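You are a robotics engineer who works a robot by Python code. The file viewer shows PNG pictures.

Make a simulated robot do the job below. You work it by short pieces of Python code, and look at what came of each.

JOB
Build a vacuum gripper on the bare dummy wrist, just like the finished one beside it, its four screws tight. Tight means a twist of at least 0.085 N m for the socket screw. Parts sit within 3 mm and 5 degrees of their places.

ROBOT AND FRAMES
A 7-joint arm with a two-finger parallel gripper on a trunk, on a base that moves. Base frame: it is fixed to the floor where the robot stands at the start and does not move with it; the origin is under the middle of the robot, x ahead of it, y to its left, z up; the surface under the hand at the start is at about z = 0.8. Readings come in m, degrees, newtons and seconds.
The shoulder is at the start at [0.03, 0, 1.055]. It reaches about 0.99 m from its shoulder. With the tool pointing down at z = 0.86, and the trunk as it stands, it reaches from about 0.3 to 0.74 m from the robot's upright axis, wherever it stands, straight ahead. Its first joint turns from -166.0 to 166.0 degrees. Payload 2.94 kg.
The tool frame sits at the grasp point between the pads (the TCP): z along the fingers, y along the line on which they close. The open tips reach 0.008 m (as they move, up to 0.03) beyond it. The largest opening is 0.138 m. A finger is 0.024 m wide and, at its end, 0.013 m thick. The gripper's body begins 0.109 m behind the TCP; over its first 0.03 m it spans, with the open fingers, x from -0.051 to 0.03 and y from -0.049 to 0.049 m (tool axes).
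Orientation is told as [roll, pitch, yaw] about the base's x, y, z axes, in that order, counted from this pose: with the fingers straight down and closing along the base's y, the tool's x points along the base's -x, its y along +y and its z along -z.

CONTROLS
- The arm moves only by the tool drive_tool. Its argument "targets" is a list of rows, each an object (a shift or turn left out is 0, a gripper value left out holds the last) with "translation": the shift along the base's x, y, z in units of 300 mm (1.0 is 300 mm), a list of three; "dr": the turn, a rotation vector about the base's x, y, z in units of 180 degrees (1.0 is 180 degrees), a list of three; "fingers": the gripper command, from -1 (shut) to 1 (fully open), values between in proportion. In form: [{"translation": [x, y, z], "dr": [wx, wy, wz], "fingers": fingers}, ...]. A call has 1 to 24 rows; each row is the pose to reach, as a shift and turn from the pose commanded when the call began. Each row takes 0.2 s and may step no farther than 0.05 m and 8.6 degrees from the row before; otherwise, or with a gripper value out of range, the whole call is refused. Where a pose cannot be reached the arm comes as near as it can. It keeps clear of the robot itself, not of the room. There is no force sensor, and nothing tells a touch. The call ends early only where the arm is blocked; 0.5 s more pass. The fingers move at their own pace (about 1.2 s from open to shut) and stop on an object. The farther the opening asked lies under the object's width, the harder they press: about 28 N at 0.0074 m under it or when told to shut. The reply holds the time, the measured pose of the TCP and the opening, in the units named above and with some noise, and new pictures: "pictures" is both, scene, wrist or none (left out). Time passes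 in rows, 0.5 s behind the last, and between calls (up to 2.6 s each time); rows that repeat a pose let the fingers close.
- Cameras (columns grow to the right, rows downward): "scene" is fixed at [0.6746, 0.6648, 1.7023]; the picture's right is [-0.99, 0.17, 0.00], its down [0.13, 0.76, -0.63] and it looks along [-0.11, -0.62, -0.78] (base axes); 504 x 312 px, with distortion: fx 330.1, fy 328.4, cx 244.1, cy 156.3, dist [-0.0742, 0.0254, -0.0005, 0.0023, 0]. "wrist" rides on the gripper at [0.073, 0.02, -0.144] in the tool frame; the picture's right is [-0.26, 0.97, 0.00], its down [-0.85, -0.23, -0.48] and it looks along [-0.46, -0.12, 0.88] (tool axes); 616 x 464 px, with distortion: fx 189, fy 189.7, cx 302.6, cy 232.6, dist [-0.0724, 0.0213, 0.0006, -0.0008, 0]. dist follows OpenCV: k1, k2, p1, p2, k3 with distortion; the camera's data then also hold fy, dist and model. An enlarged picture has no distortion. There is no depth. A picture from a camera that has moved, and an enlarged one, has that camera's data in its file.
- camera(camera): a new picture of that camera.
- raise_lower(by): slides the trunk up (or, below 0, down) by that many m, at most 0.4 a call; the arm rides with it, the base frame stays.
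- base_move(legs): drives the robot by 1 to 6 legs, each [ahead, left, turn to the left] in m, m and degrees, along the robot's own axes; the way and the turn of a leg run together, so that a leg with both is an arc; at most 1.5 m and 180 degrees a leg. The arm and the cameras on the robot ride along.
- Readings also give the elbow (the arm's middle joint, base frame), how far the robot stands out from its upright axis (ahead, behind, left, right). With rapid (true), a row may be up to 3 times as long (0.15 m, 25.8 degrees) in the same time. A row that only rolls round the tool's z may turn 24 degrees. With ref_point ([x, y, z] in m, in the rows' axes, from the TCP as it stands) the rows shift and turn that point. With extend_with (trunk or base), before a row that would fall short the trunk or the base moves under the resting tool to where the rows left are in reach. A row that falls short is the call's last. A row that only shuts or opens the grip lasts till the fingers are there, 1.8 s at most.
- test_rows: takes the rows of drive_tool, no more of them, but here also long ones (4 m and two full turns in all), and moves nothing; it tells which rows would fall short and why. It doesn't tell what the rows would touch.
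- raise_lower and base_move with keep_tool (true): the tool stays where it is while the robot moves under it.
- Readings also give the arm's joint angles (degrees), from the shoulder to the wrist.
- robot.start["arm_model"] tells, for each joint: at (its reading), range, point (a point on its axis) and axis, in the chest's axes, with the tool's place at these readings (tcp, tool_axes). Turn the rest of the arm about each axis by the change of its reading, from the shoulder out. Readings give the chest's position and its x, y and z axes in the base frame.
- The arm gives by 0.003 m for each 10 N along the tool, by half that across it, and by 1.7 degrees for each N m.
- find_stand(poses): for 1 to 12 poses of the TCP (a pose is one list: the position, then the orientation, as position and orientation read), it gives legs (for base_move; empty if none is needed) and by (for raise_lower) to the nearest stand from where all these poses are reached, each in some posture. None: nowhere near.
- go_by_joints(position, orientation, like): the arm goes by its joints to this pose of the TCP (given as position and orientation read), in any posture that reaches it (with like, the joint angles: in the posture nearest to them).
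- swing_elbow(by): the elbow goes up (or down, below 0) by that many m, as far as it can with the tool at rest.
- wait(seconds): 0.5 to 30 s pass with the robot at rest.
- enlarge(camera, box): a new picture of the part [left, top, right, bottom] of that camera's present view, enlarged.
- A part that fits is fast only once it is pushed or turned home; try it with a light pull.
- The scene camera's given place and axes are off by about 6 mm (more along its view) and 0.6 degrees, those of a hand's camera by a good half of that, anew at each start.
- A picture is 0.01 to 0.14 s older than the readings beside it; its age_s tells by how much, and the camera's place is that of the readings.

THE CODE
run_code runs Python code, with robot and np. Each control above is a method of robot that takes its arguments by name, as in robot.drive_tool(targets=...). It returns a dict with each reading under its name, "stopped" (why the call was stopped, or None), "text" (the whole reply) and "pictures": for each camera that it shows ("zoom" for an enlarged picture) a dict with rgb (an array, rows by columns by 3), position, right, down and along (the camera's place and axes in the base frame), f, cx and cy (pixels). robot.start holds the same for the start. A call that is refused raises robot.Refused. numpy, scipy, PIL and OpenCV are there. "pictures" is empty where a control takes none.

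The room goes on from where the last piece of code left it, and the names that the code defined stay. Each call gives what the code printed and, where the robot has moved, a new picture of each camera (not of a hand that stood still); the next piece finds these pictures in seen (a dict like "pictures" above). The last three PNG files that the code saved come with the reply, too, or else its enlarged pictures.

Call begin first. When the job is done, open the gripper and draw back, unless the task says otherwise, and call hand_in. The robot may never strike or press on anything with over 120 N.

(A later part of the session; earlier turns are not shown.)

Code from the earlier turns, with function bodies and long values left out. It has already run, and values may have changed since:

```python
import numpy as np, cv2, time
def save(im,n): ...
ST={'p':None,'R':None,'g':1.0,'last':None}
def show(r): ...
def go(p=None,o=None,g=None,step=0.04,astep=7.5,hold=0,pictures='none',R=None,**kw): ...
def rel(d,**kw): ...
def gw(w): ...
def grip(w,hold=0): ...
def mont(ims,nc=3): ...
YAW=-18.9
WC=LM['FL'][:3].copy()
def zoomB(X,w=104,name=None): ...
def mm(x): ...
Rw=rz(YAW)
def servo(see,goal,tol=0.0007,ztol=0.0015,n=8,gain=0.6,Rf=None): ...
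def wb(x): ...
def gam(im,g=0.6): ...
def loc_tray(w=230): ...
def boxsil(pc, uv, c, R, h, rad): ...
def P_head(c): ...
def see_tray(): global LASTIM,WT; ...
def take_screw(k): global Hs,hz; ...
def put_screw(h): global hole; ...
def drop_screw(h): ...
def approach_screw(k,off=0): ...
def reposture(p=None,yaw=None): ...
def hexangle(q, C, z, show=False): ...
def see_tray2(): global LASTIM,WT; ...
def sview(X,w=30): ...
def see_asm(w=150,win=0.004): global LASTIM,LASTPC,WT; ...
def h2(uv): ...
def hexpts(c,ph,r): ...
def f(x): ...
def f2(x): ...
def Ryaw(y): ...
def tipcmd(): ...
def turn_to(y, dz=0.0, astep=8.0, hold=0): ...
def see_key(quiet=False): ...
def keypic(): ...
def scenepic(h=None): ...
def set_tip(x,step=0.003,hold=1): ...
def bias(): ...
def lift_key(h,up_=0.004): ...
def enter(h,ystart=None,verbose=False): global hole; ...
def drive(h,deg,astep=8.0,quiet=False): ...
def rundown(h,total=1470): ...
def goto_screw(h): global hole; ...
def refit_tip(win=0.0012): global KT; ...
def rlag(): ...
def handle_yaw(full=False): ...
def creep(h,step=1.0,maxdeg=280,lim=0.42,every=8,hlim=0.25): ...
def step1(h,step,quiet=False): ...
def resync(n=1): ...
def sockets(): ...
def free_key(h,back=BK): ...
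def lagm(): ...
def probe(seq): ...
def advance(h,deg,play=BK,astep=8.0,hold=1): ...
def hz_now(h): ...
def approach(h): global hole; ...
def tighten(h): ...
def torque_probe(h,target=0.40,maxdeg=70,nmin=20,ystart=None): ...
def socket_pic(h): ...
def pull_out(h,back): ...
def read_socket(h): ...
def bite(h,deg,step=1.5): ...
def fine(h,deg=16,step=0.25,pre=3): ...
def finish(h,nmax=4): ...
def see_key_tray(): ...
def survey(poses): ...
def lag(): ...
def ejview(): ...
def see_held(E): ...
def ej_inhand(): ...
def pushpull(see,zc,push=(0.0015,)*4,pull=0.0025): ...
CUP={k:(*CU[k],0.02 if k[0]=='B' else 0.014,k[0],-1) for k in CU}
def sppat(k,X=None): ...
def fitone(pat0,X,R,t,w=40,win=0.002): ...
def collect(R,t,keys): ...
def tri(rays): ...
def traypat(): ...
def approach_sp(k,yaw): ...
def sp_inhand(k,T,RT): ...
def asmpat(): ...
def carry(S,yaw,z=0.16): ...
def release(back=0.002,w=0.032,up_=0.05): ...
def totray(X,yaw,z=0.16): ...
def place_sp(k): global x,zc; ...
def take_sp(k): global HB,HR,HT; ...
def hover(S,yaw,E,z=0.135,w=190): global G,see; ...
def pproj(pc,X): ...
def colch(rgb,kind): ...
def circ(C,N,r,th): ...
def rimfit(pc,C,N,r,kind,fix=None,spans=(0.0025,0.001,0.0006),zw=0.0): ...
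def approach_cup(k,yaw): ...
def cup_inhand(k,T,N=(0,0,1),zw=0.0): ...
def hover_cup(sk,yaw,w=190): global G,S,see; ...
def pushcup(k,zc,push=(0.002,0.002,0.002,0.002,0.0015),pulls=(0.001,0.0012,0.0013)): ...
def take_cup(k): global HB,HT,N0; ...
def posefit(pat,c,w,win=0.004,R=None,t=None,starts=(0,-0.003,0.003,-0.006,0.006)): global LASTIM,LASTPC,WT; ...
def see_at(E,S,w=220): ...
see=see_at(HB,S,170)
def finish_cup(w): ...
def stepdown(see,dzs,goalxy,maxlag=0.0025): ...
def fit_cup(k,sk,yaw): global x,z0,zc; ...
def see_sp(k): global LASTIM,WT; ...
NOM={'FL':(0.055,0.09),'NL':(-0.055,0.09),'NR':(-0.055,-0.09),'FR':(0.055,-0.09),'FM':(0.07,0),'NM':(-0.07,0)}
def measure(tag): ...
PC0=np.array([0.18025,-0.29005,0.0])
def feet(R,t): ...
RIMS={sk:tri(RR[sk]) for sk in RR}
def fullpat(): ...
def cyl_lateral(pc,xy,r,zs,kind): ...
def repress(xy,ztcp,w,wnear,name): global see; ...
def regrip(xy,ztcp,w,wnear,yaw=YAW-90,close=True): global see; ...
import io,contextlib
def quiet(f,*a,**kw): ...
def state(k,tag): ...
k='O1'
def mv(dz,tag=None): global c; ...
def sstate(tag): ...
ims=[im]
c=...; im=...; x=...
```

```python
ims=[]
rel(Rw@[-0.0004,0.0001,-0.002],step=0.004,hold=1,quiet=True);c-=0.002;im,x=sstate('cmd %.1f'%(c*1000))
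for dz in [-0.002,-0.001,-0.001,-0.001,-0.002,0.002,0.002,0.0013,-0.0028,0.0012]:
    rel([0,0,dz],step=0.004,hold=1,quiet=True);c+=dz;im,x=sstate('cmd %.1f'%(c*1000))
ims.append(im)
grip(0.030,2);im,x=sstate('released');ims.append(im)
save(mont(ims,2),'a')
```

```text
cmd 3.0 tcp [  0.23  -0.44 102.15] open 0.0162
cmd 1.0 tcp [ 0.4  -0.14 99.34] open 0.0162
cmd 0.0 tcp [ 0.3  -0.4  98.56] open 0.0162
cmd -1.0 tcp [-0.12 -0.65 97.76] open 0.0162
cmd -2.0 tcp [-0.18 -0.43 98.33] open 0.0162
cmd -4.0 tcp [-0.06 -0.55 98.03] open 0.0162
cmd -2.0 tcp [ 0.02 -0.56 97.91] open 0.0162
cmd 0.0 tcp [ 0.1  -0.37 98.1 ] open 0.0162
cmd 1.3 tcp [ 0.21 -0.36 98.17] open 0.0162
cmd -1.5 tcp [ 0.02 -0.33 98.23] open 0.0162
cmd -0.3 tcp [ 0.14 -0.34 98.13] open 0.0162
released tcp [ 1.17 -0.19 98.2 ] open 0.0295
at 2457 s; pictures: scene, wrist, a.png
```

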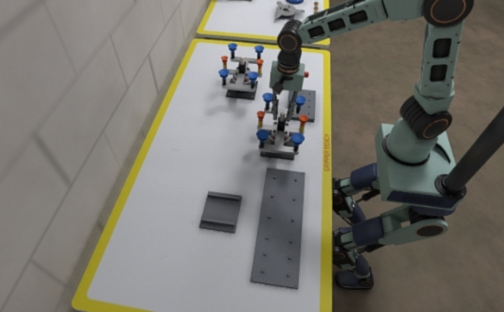

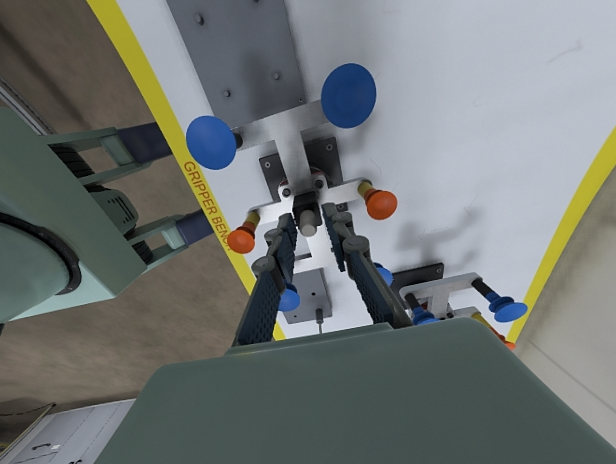

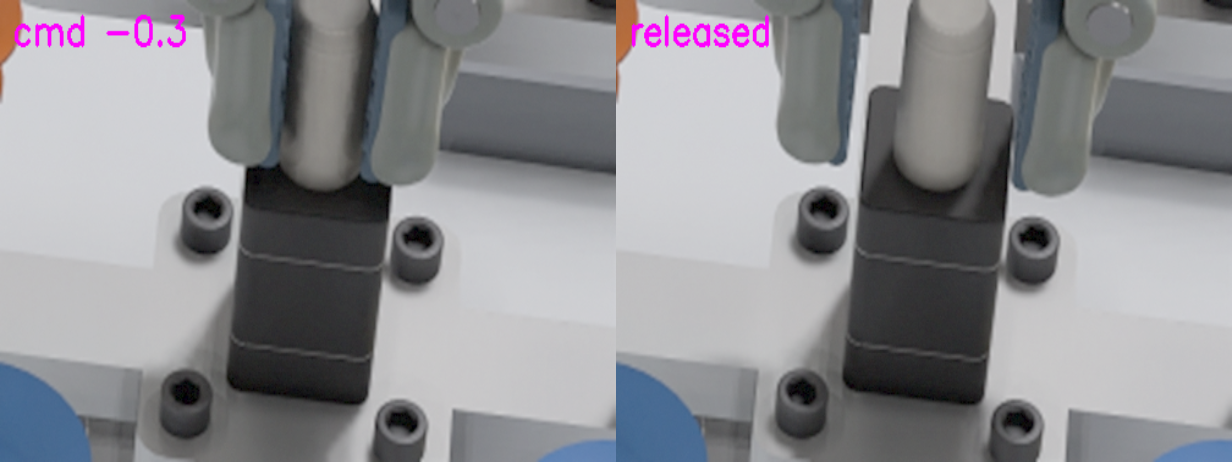

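```python
rel([0,0,0.05],step=0.015,quiet=True)
def check_cup(sk,yaw):
    global c,k
    k='O1' if sk[1]=='M' else 'B1';W=2*CUP[k][3]
    xy=RIMS[sk][:2]
    quiet(regrip,xy,0.0987,W+0.013,0,yaw)
    def st():
        _,x=quiet(see);return x
    def mv(dz):
        global c
        rel([0,0,dz],step=0.004,hold=1,quiet=True);c+=dz;return st()
    xo=st()
    grip(W+0.004,2);grip(W-0.003,3)
    x0=st();C0,_,_=quiet(cup_inhand,k,np.array([0,0,0.0177]));c=0
    m=[mv(0.0008)[2]-x0[2],mv(0.0008)[2]-x0[2],mv(0.0)[2]-x0[2]]
    C1,_,_=quiet(cup_inhand,k,np.array([0,0,0.0177]))
    held=max(m)<0.0004
    print(sk,'open',mm(xo),'shut',mm(x0),'rise at +0.8,+1.6,+1.6:',mm(np.array(m)),'slip',mm(C1-C0),'HELD' if held else 'LOOSE','q3',ST['last']['joint angles'][2])
    if not held:
        go(g=-1,hold=2)
        a=[mv(0.0015),mv(0.0015)]
        b=[mv(-0.002),mv(-0.002),mv(-0.0016),mv(-0.0015),mv(-0.0015)]
        zs=b[-1][2]
        d=[mv(0.004),mv(0.0008),mv(0.0008),mv(0)]
        print('   reseat: up',mm(np.array([q[2]-x0[2] for q in a])),'down',mm(np.array([q[2]-x0[2] for q in b])),'pull',mm(np.array([q[2]-x0[2] for q in d])),'cmd',round(c*1000,1))
        held=max(q[2] for q in d)-zs<0.0007
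    x=mv(-c-0.0012);x2=mv(0.001)
    grip(W+0.013,2);xr=st()
    print('   end',mm(np.array([x[2]-x0[2],x2[2]-x0[2]])),'released at',mm(xr),'ok' if held else 'STILL LOOSE')
    rel([0,0,0.05],step=0.015,quiet=True)
    return held
print(check_cup('FM',YAW-90))
print(check_cup('FR',YAW-90))
print(check_cup('NR',YAW-90))
```

```text
FM open [69.38  0.81 98.07] shut [69.84  0.81 98.19] rise at +0.8,+1.6,+1.6: [ 0.02 -0.03 -0.06] slip [ 0.02  0.04 -0.02] HELD q3 -28.5
   end [-0.05 -0.05] released at [68.5   0.73 98.18] ok
True
FR open [ 56.42 -88.93  98.89] shut [ 56.29 -88.88  98.87] rise at +0.8,+1.6,+1.6: [-0.01  0.07  0.07] slip [ 0.04  0.02 -0.1 ] HELD q3 -32.7
   end [ 0.01 -0.01] released at [ 55.02 -87.9   98.88] ok
True
NR open [-53.77 -90.73  98.75] shut [-53.8  -90.75  98.81] rise at +0.8,+1.6,+1.6: [-0.    0.04  0.06] slip [-0.   -0.   -0.04] HELD q3 -34.9
   end [-0.21 -0.04] released at [-53.94 -90.77  98.75] ok
True
at 2502 s; pictures: scene, wrist, 5295_zoom.png, 5297_zoom.png, 5299_zoom.png
```

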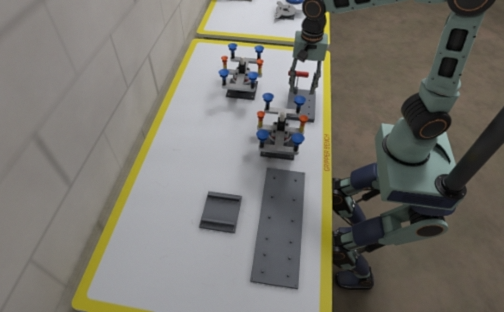

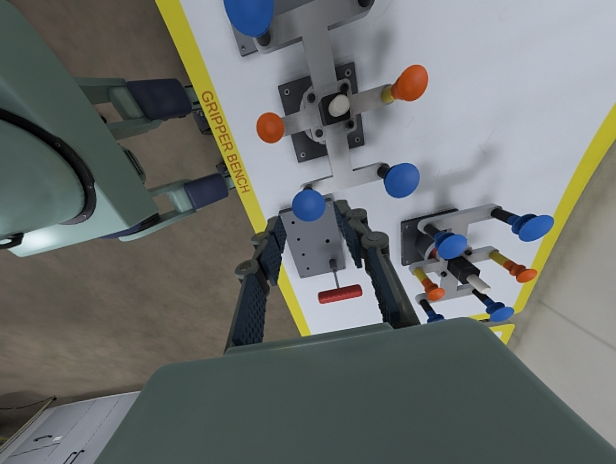

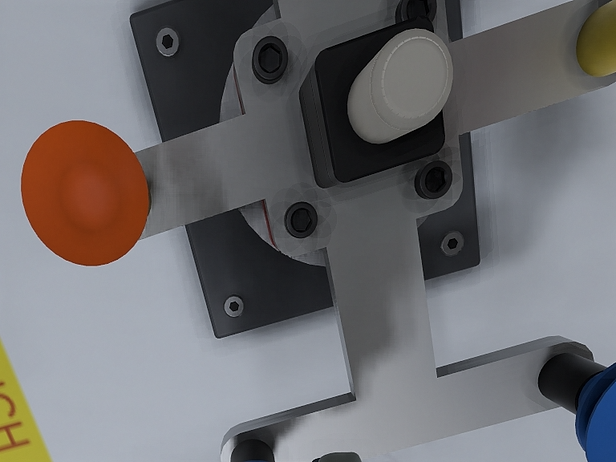

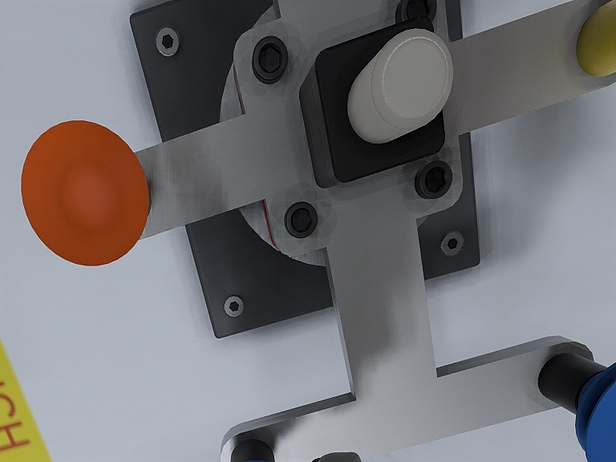

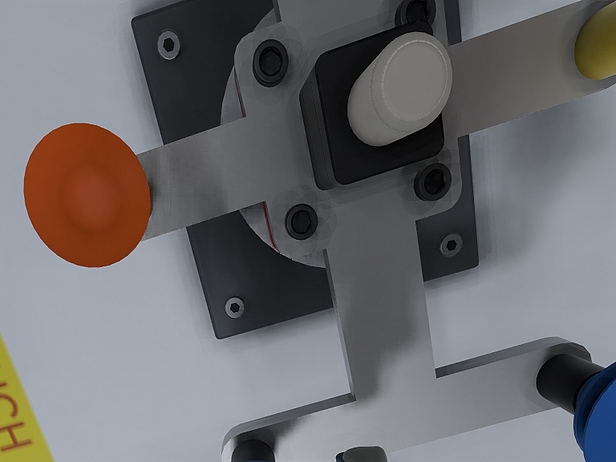

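```python
print(check_cup('NM',YAW-90))
go(wb([-0.04,0.0,0.22]));r=go([0.46,-0.06,1.16],[0,0,YAW]);reposture([0.48,0.0,1.16])
print(check_cup('NL',YAW+90))
print(check_cup('FL',YAW+90))
save(LASTIM,'a')
```

```text
NM open [-70.91  -1.77  98.92] shut [-70.48  -1.77  98.94] rise at +0.8,+1.6,+1.6: [-0.12 -0.01  0.01] slip [ 0.07 -0.03 -0.1 ] HELD q3 -34.3
   end [-0.08 -0.02] released at [-70.38  -1.79  99.  ] ok
True
pos [ 0.4808 -0.      1.1603] ori [0.0, 0.3, -18.9] open 0.0406 q [-9.1, 9.6, -1.2, 81.2, 0.3, 89.5, 7.5] stop None
NL open [-57.15  88.69  98.58] shut [-56.75  88.68  98.65] rise at +0.8,+1.6,+1.6: [0.08 0.04 0.07] slip [ 0.06 -0.04 -0.02] HELD q3 1.6
   end [0.07 0.09] released at [-58.14  89.43  99.72] ok
True
FL open [53.36 90.88 99.46] shut [53.41 90.96 99.5 ] rise at +0.8,+1.6,+1.6: [-0.04  0.46  0.78] slip [-0.33 -0.03  1.13] LOOSE q3 1.4
   reseat: up [0.96 4.42] down [2.15 0.43 0.56 0.53 0.53] pull [0.87 0.95 0.88 0.91] cmd 1.6
   end [0.92 0.91] released at [53.5  89.59 99.39] ok
True
at 2560 s; pictures: scene, wrist, a.png
```

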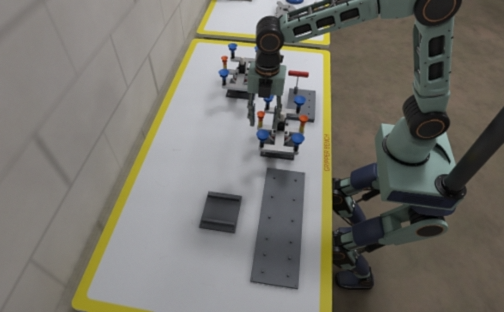

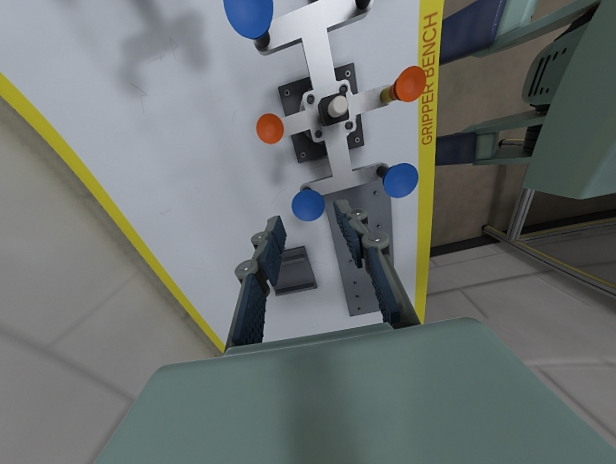

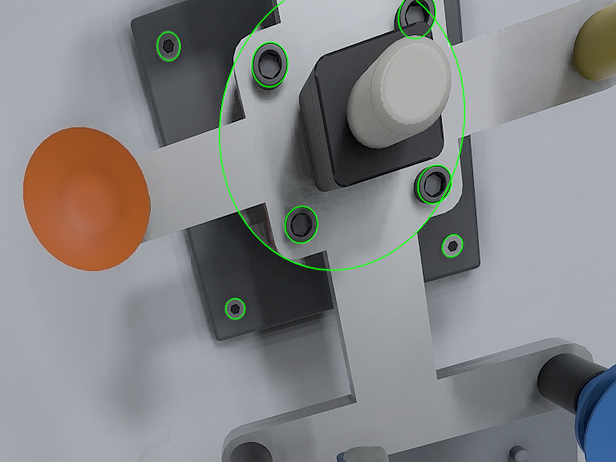

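```python
k='B1';W=0.04;xy=RIMS['FL'][:2]
quiet(regrip,xy,0.0987,W+0.013,0,YAW+90)
def st():
    _,x=quiet(see);return x
def mv(dz):
    global c
    rel([0,0,dz],step=0.004,hold=1,quiet=True);c+=dz;return st()
xo=st();grip(W+0.004,2);grip(W-0.002,2);grip(W-0.006,2)
x0=st();C0,_,_=quiet(cup_inhand,k,np.array([0,0,0.0177]));c=0
m=[mv(0.0008)[2]-x0[2],mv(0.0008)[2]-x0[2],mv(0.0)[2]-x0[2]]
C1,_,_=quiet(cup_inhand,k,np.array([0,0,0.0177]))
print('open',mm(xo),'shut',mm(x0),'rise',mm(np.array(m)),'slip',mm(C1-C0))
x=mv(-c-0.0012);x2=mv(0.001);print(mm(np.array([x[2]-x0[2],x2[2]-x0[2]])))
if max(m)<0.0004:
    grip(W+0.013,2);print('released at',mm(st()));rel([0,0,0.05],step=0.015,quiet=True)
save(gam(sview([*xy,0.055],30)['rgb'],0.7),'a')
```

```text
open [53.93 90.29 98.65] shut [53.4  90.62 99.56] rise [0.02 0.02 0.01] slip [-0.02  0.01  0.05]
[0.03 0.04]
released at [54.54 90.76 98.61]
at 2575 s; pictures: scene, wrist, a.png
```

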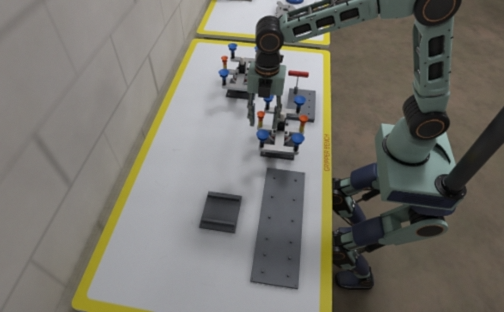

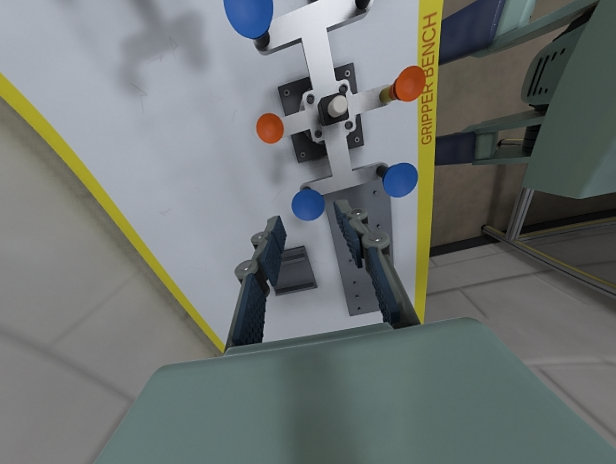

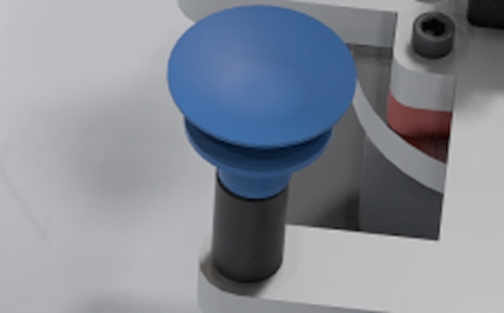

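```python
quiet(regrip,xy,0.0987,W+0.013,0,YAW+90)
zf=[st()[2]];grip(W+0.008,2);zf.append(st()[2]);grip(W+0.004,2);zf.append(st()[2]);grip(W-0.002,2);grip(W-0.006,2)
x0=st();C0,_,_=quiet(cup_inhand,k,np.array([0,0,0.0177]));c=0
b=x0[2]-np.mean(zf);print('free',mm(np.array(zf)),'shut',mm(x0))
m=[mv(b+0.0007)[2]-x0[2],mv(0.0006)[2]-x0[2],mv(0.0005)[2]-x0[2]]
C1,_,_=quiet(cup_inhand,k,np.array([0,0,0.0177]))
print('rise',mm(np.array(m)),'slip',mm(C1-C0))
x=mv(-0.003);x2=mv(0.001);print(mm(np.array([x[2]-x0[2],x2[2]-x0[2]])))
if max(m)<0.0004:
    grip(W+0.013,2);print('released at',mm(st()));rel([0,0,0.05],step=0.015,quiet=True)
save(gam(sview([*xy,0.055],30)['rgb'],0.7),'a')
```

```text
free [98.5  98.46 98.48] shut [53.34 90.74 98.55]
rise [-0.06  3.34  3.48] slip [ 0.01 -0.01 -0.02]
[1.02 0.72]
at 2586 s; pictures: scene, wrist, a.png
```

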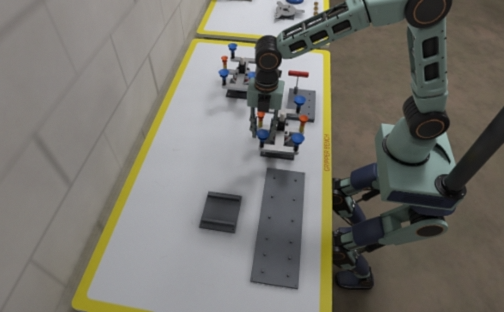

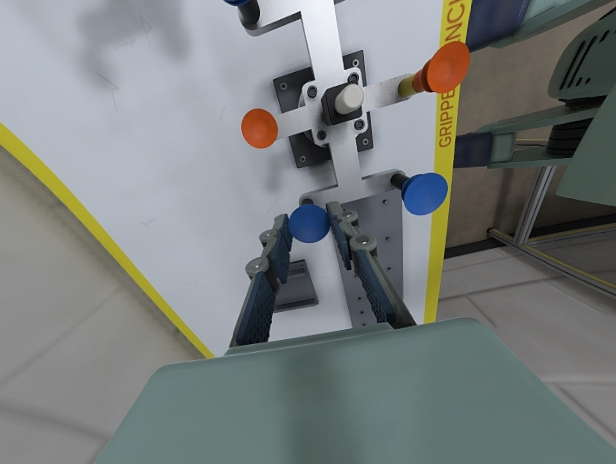

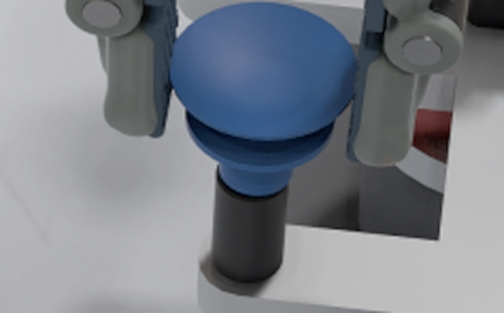

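```python
go(g=-1,hold=2)
out=[]
for dz in [-0.0015,-0.0015,-0.0015,-0.001,0.0015,0.0015,0.001,-0.002,0.002]:
    x=mv(dz);C,_,_=quiet(cup_inhand,k,np.array([0,0,0.0177]));print('cmd',round(c*1000,1),'tcp',mm(x),'height',round((x[2]-x0[2])*1000,2),'slip',mm(C-C0))
save(gam(sview([*xy,0.055],30)['rgb'],0.7),'a')
```

```text
cmd -1.6 tcp [52.93 89.56 98.2 ] height -0.36 slip [-0.05 -0.01  0.16]
cmd -3.1 tcp [52.97 89.48 98.11] height -0.44 slip [-0.05 -0.    0.16]
cmd -4.6 tcp [52.89 89.46 98.17] height -0.38 slip [-0.05 -0.    0.15]
cmd -5.6 tcp [52.93 89.56 98.04] height -0.51 slip [-0.05 -0.    0.18]
cmd -4.1 tcp [52.92 89.52 98.12] height -0.44 slip [-0.08 -0.    0.23]
cmd -2.6 tcp [53.05 89.54 98.08] height -0.47 slip [-0.05 -0.    0.15]
cmd -1.6 tcp [53.02 89.46 98.09] height -0.47 slip [-0.05 -0.    0.16]
cmd -3.6 tcp [52.99 89.55 98.06] height -0.49 slip [-0.06 -0.    0.17]
cmd -1.6 tcp [53.06 89.56 98.06] height -0.5 slip [-0.08 -0.01  0.23]
at 2592 s; pictures: scene, wrist, a.png
```

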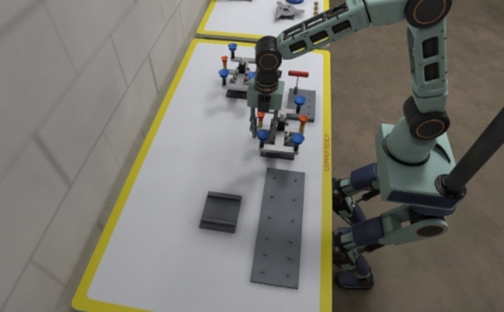

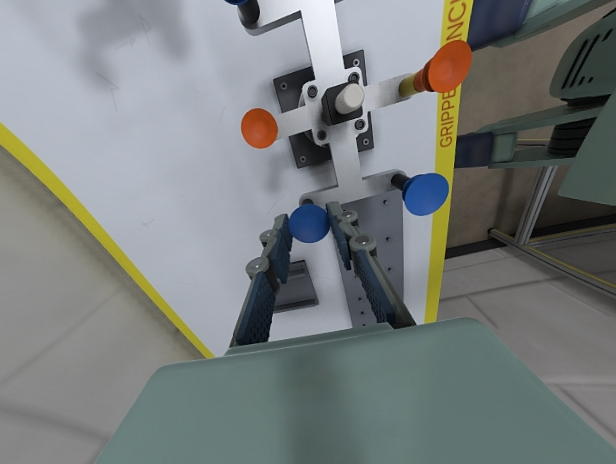

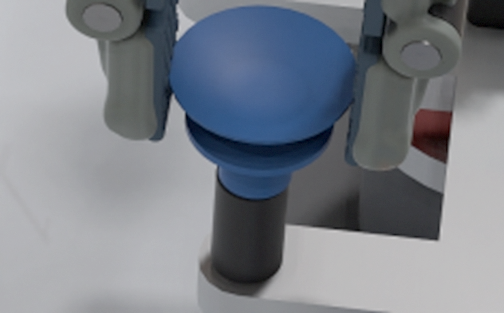

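```python
G=x0[:2].copy()
def mvc(dz,gain=0.6):
    global c,x
    e=G-x[:2];e=e*gain if np.linalg.norm(e)>0.0003 else e*0
    rel(Rw@[e[0],e[1],dz],step=0.004,hold=1,quiet=True);c+=dz;x=st()
    C,N,_=quiet(cup_inhand,k,np.array([0,0,0.0177]));print('cmd',round(c*1000,1),'off',mm(x[:2]-G),'height',round((x[2]-x0[2])*1000,2),'slip',mm(C-C0),np.round(np.degrees(N[:2]),1))
for dz in [0.002,0.0025,0,0]: mvc(dz)
for dz in [-0.0015,-0.0015,-0.0012,-0.0012]: mvc(dz)
for dz in [-0.0012,-0.0012,0.0012,0.0012]: mvc(dz,0)
```

```text
cmd 0.4 off [ 0.35 -1.06] height -0.46 slip [-0.04  0.    0.13] [-2.3 -0.6]
cmd 2.9 off [-0.17 -0.62] height 1.86 slip [-0.03  0.    0.09] [-2.2 -0.6]
cmd 2.9 off [-0.15 -0.63] height 2.13 slip [-0.07 -0.01  0.21] [-2.4 -0.6]
cmd 2.9 off [-0.15 -0.59] height 2.29 slip [-0.04 -0.    0.12] [-2.2 -0.6]
cmd 1.4 off [-0.31 -0.09] height 2.13 slip [-0.07 -0.    0.19] [-1.4 -0.6]
cmd -0.1 off [-0.39  0.2 ] height 0.49 slip [-0.   -0.    0.02] [-0.6 -0.6]
cmd -1.3 off [-0.38  0.11] height -0.5 slip [-0.    0.    0.02] [-0.6 -0.6]
cmd -2.5 off [-0.38  0.17] height -0.55 slip [ 0.01  0.01 -0.03] [-0.4 -0.6]
cmd -3.7 off [-0.34  0.23] height -0.64 slip [ 0.03  0.01 -0.11] [-0.2 -0.6]
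cmd -4.9 off [ 0.06 -0.01] height -0.75 slip [ 0.04 -0.   -0.19] [ 0.  -0.5]
cmd -3.7 off [0.21 0.03] height -0.7 slip [-0.02  0.    0.04] [-0.4 -0.6]
cmd -2.5 off [0.02 0.52] height -0.69 slip [-0.02 -0.05 -0.16] [ 0.3 -0.2]
at 2598 s; pictures: scene, wrist, 5589_zoom.png, 5591_zoom.png, 5592_zoom.png
```

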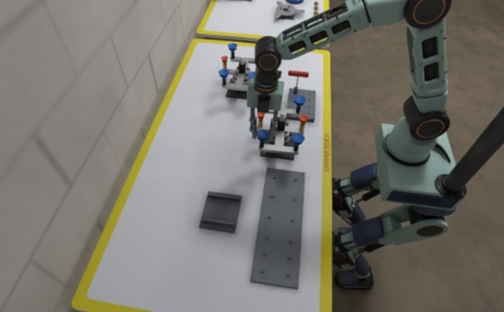

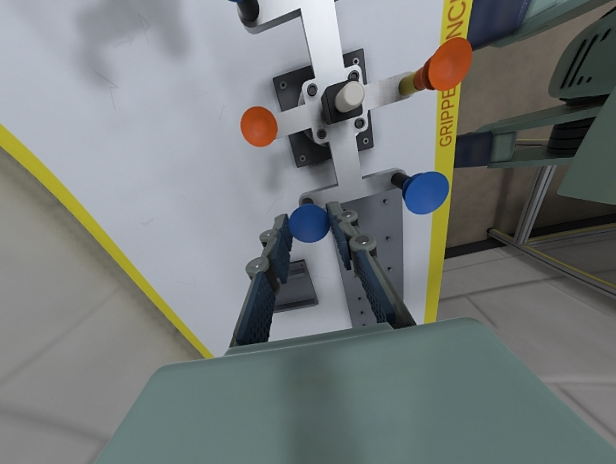

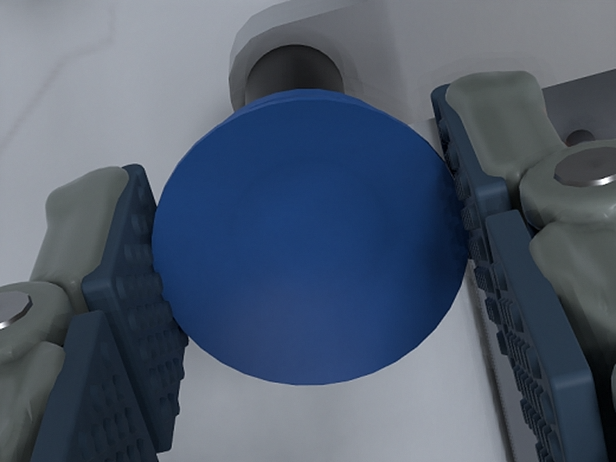

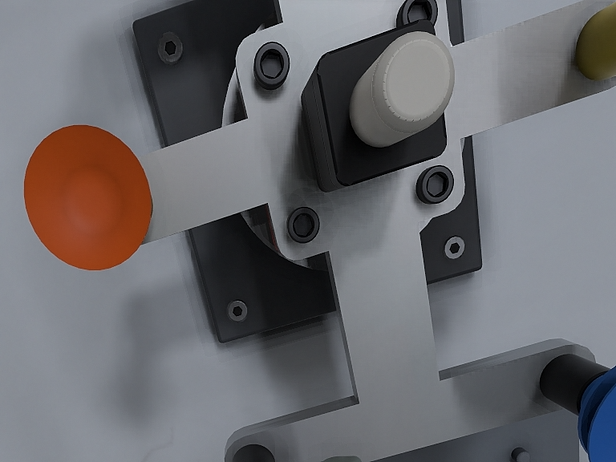

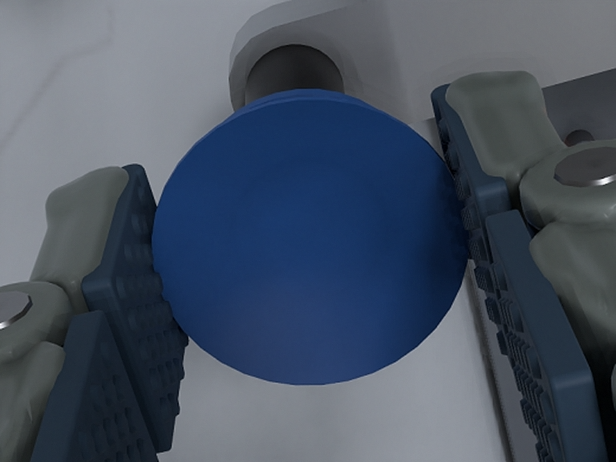

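```python
for dz in [0.0007]*7:
    mvc(dz,0)
    if x[2]-x0[2]>0.0008: break
save(gam(sview([*xy,0.055],20)['rgb'],0.7),'a')
```

```text
cmd -1.8 off [0.22 0.51] height -0.62 slip [ 0.   -0.04 -0.21] [ 0.3 -0.3]
cmd -1.1 off [0.13 0.28] height -0.66 slip [-0.   -0.04 -0.18] [ 0.3 -0.3]
cmd -0.4 off [0.12 0.29] height -0.66 slip [ 0.06 -0.04 -0.31] [ 0.5 -0.3]
cmd 0.3 off [0.09 0.28] height -0.61 slip [ 0.04 -0.04 -0.28] [ 0.4 -0.3]
cmd 1.0 off [0.21 0.45] height -0.02 slip [ 0.02 -0.06 -0.25] [ 0.4 -0.2]
cmd 1.7 off [0.07 0.63] height 0.61 slip [-0.01 -0.05 -0.17] [ 0.4 -0.2]
cmd 2.4 off [0.09 0.46] height 1.36 slip [-0.03 -0.05 -0.13] [ 0.3 -0.3]
at 2602 s; pictures: scene, wrist, a.png
```

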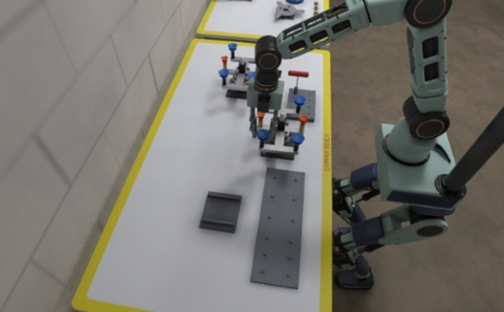

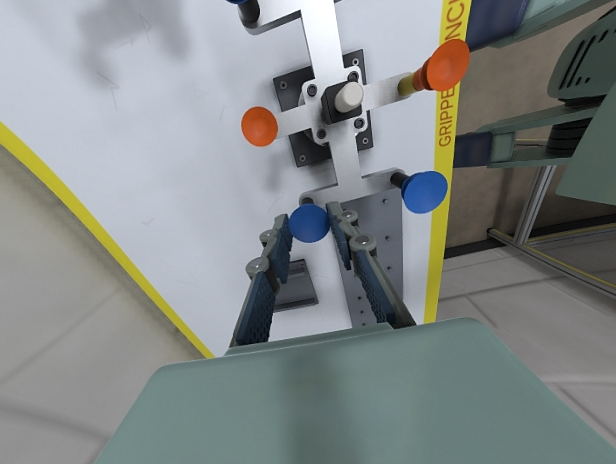

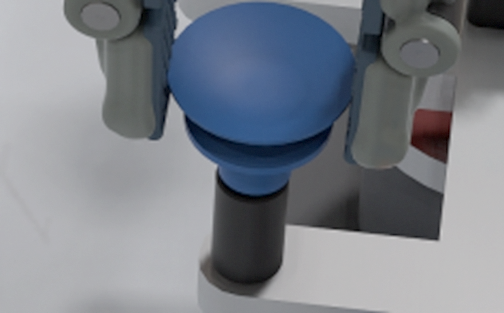

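```python
for dz in [0.003,0.004,0.006]: mvc(dz)
for i in range(6):
    if np.linalg.norm(x[:2]-G)<0.0004: break
    mvc(0)
for dz in [-0.003,-0.002,-0.002,-0.002,-0.002]:
    z_=x[2];mvc(dz)
for dz in [-0.002,-0.002,-0.002,-0.002]: mvc(dz,0)
save(gam(sview([*xy,0.055],20)['rgb'],0.7),'a')
```

```text
cmd 5.4 off [0.22 0.48] height 5.96 slip [-0.04 -0.06 -0.12] [ 0.4 -0.2]
cmd 9.4 off [1.35 0.65] height 9.85 slip [-0.01 -0.07 -0.19] [ 0.5 -0.1]
cmd 15.4 off [-0.02  0.49] height 15.76 slip [-0.01 -0.05 -0.19] [ 0.5 -0.2]
cmd 15.4 off [-0.93 -0.55] height 14.72 slip [ 0.05 -0.03 -0.31] [ 0.6 -0.3]
cmd 15.4 off [-0.89 -0.66] height 14.82 slip [ 0.03 -0.05 -0.26] [ 0.5 -0.2]
cmd 15.4 off [0.37 0.13] height 14.68 slip [-0.   -0.05 -0.2 ] [ 0.5 -0.2]
cmd 12.4 off [0.25 0.02] height 11.63 slip [ 0.01 -0.05 -0.23] [ 0.5 -0.2]
cmd 10.4 off [0.45 0.  ] height 10.45 slip [ 0.06 -0.03 -0.32] [ 0.6 -0.3]
cmd 8.4 off [-0.51  0.02] height 8.37 slip [ 0.02 -0.05 -0.24] [ 0.5 -0.2]
cmd 6.4 off [0.35 0.1 ] height 5.92 slip [ 0.03 -0.04 -0.25] [ 0.5 -0.2]
cmd 4.4 off [-0.32  0.1 ] height 3.76 slip [ 0.01 -0.05 -0.22] [ 0.5 -0.2]
cmd 2.4 off [-0.19  0.17] height 1.67 slip [ 0.03 -0.06 -0.25] [ 0.5 -0.2]
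cmd 0.4 off [-0.31  0.48] height -0.24 slip [-0.05 -0.07 -0.09] [ 0.3 -0.1]
cmd -1.6 off [-0.    0.22] height -0.35 slip [-0.01 -0.05 -0.15] [ 0.3 -0.3]
cmd -3.6 off [0.   0.16] height -0.36 slip [ 0.02 -0.05 -0.22] [ 0.3 -0.2]
at 2610 s; pictures: scene, wrist, a.png
```

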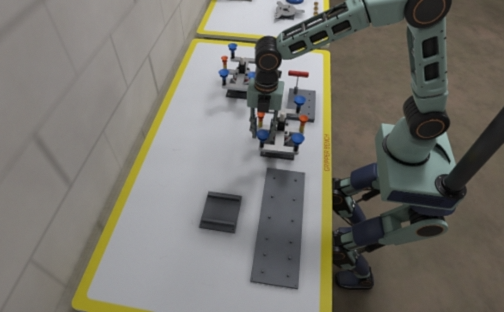

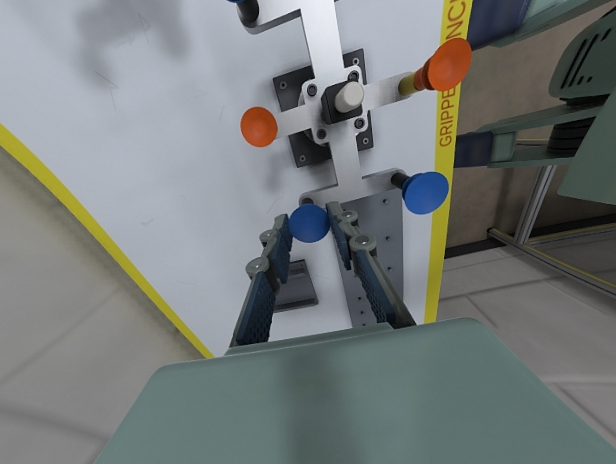

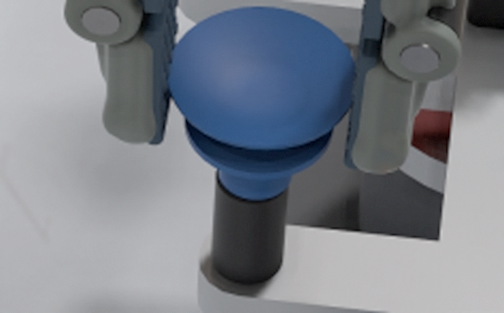

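```python
h0=x[2];hs=[]
for dz in [0.0012,0.0012,0.0007,0.0007,0.0007,0.0007]:
    mvc(dz,0);hs.append(x[2]-h0)
    if x[2]-h0>0.0008: break
held=max(hs)<0.0004;print('held',held)
if held:
    mvc(-0.0015,0);mvc(-0.001,0);mvc(0.0007,0)
    grip(W+0.013,2);print('released at',mm(st()-x0));rel([0,0,0.05],step=0.015,quiet=True)
save(gam(sview([*xy,0.055],20)['rgb'],0.7),'a')
```

```text
cmd -2.4 off [-0.    0.18] height -0.35 slip [ 0.01 -0.03 -0.2 ] [ 0.3 -0.4]
cmd -1.2 off [0.02 0.19] height -0.35 slip [ 0.04 -0.01 -0.14] [-0.  -0.5]
cmd -0.5 off [-0.2   0.16] height -0.12 slip [ 0.03 -0.01 -0.09] [-0.2 -0.6]
cmd 0.2 off [-0.02  0.12] height -0.06 slip [ 0.03 -0.04 -0.25] [ 0.3 -0.3]
cmd 0.9 off [-0.04  0.14] height -0.08 slip [-0.01 -0.   -0.01] [-0.3 -0.6]
cmd 1.6 off [-0.09  0.14] height -0.09 slip [ 0.03 -0.   -0.15] [-0.  -0.5]
held True
cmd 0.1 off [-0.05  0.14] height -0.08 slip [-0.02 -0.    0.05] [-0.4 -0.6]
cmd -0.9 off [-0.03  0.13] height -0.08 slip [ 0.   -0.05 -0.19] [ 0.3 -0.2]
cmd -0.2 off [-0.03  0.13] height -0.08 slip [ 0.03  0.   -0.13] [-0.1 -0.6]
released at [ 0.87  0.29 -1.17]
at 2617 s; pictures: scene, wrist, a.png
```

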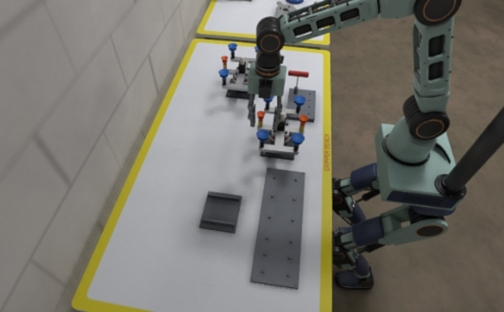

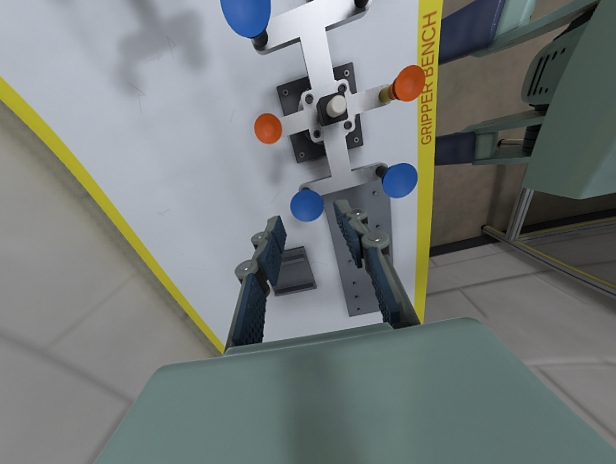

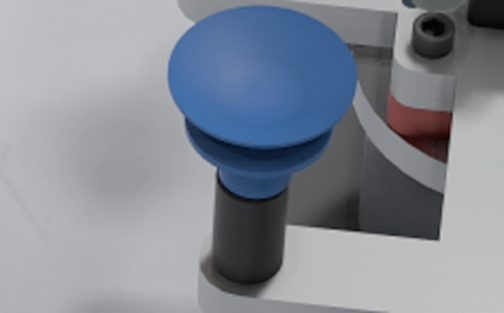

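```python
p=Rw.T@(ST['p']-WC)
go(wb([p[0],p[1],0.19]));go(wb([0.08,0.0,0.19]),[0,0,YAW],g=gw(0.138),hold=2);resync()
RR={}
import warnings;warnings.simplefilter('ignore')
go(wb([0.08,0.0,0.19]),hold=1);quiet(measure,'top')
pA=zoomB(wb([0,0,0.04]),280)
go(wb([0.10,0.12,0.17]),[0,0,YAW],hold=1);quiet(measure,'left')
pB=zoomB(wb([0,0,0.04]),260)
go(wb([0.10,-0.12,0.17]),[0,0,YAW],hold=1);quiet(measure,'right')
R,t=WT
pC=zoomB(wb([0,0,0.04]),110);pK=zoomB(wb([-0.05,-0.25,0.0]),220)
for sk in RR:
    if len(RR[sk])>1: X=tri(RR[sk]);print(sk,len(RR[sk]),mm(X),'off nominal',round(np.linalg.norm(X[:2]-NOM[sk])*1000,2))
go(wb([0.08,0.0,0.26]));r=go([0.46,0.14,1.17],[0,0,YAW],g=1,hold=2);show(r)
s=sview([0,0,0.04],80);s2=sview(PC0+[0,0,0.04],80)
save(mont([gam(q['rgb'],0.7) for q in (pA,pB,pC,pK,s,s2)],3),'a')
```

```text
FL 3 [53.23 91.05 81.21] off nominal 2.06
NL 2 [-56.74  89.07  81.03] off nominal 1.97
NR 3 [-53.33 -91.03  81.2 ] off nominal 1.96
FR 3 [ 56.65 -88.93  81.27] off nominal 1.97
FM 3 [69.94  1.33 81.48] off nominal 1.33
NM 2 [-70.02  -1.23  81.36] off nominal 1.23
pos [0.4583 0.1408 1.1701] ori [-0.2, -0.2, -19.0] open 0.1379 q [-25.7, 5.2, 1.4, 84.9, -0.4, 90.0, 26.6] stop None
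at 2627 s; pictures: scene, wrist, a.png
```

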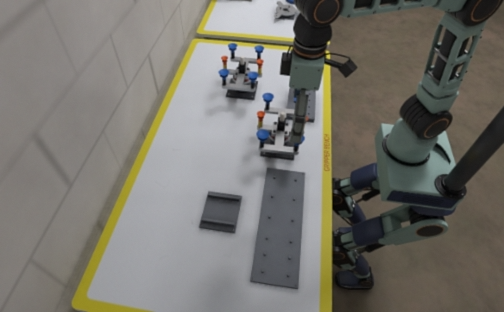

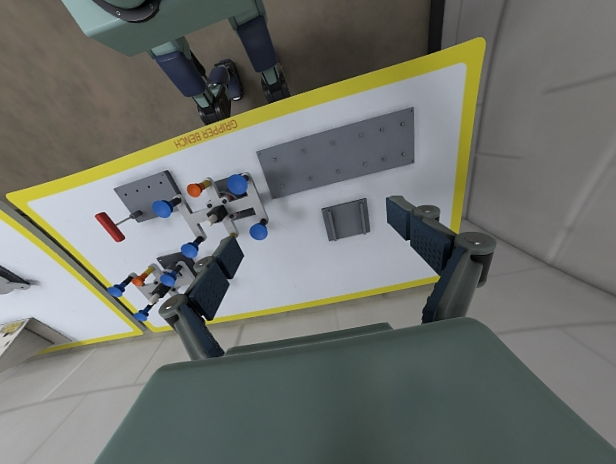

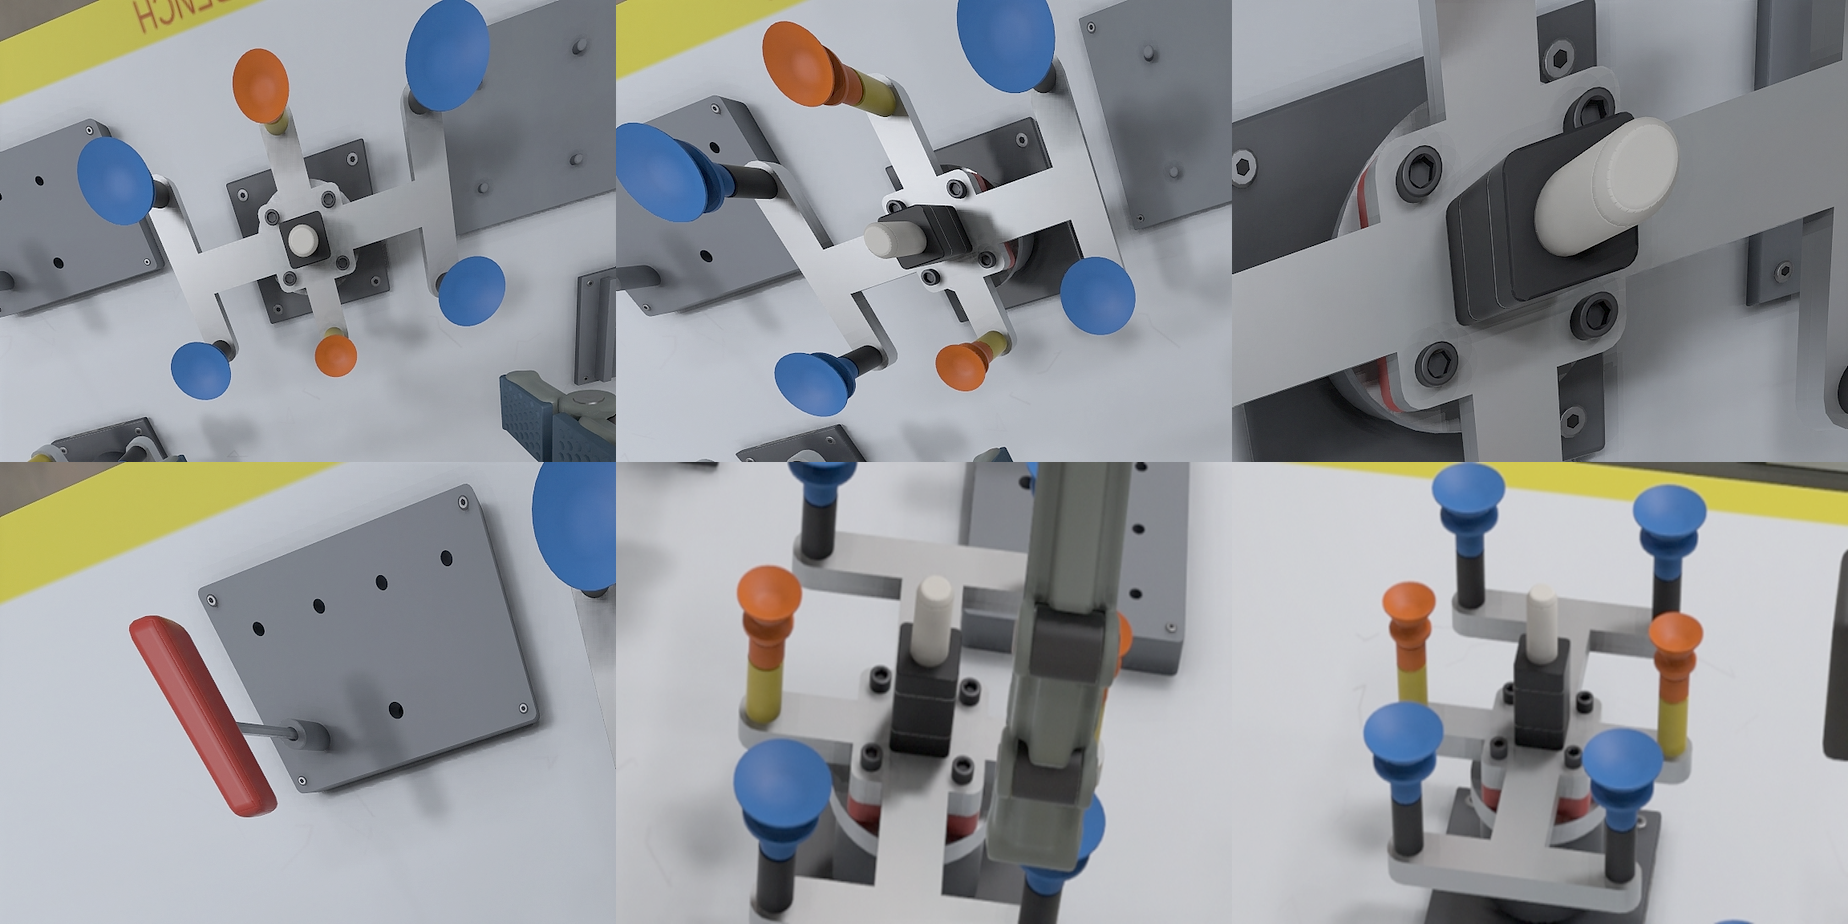

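Request:
hand_in()

```text
Handed in.
```

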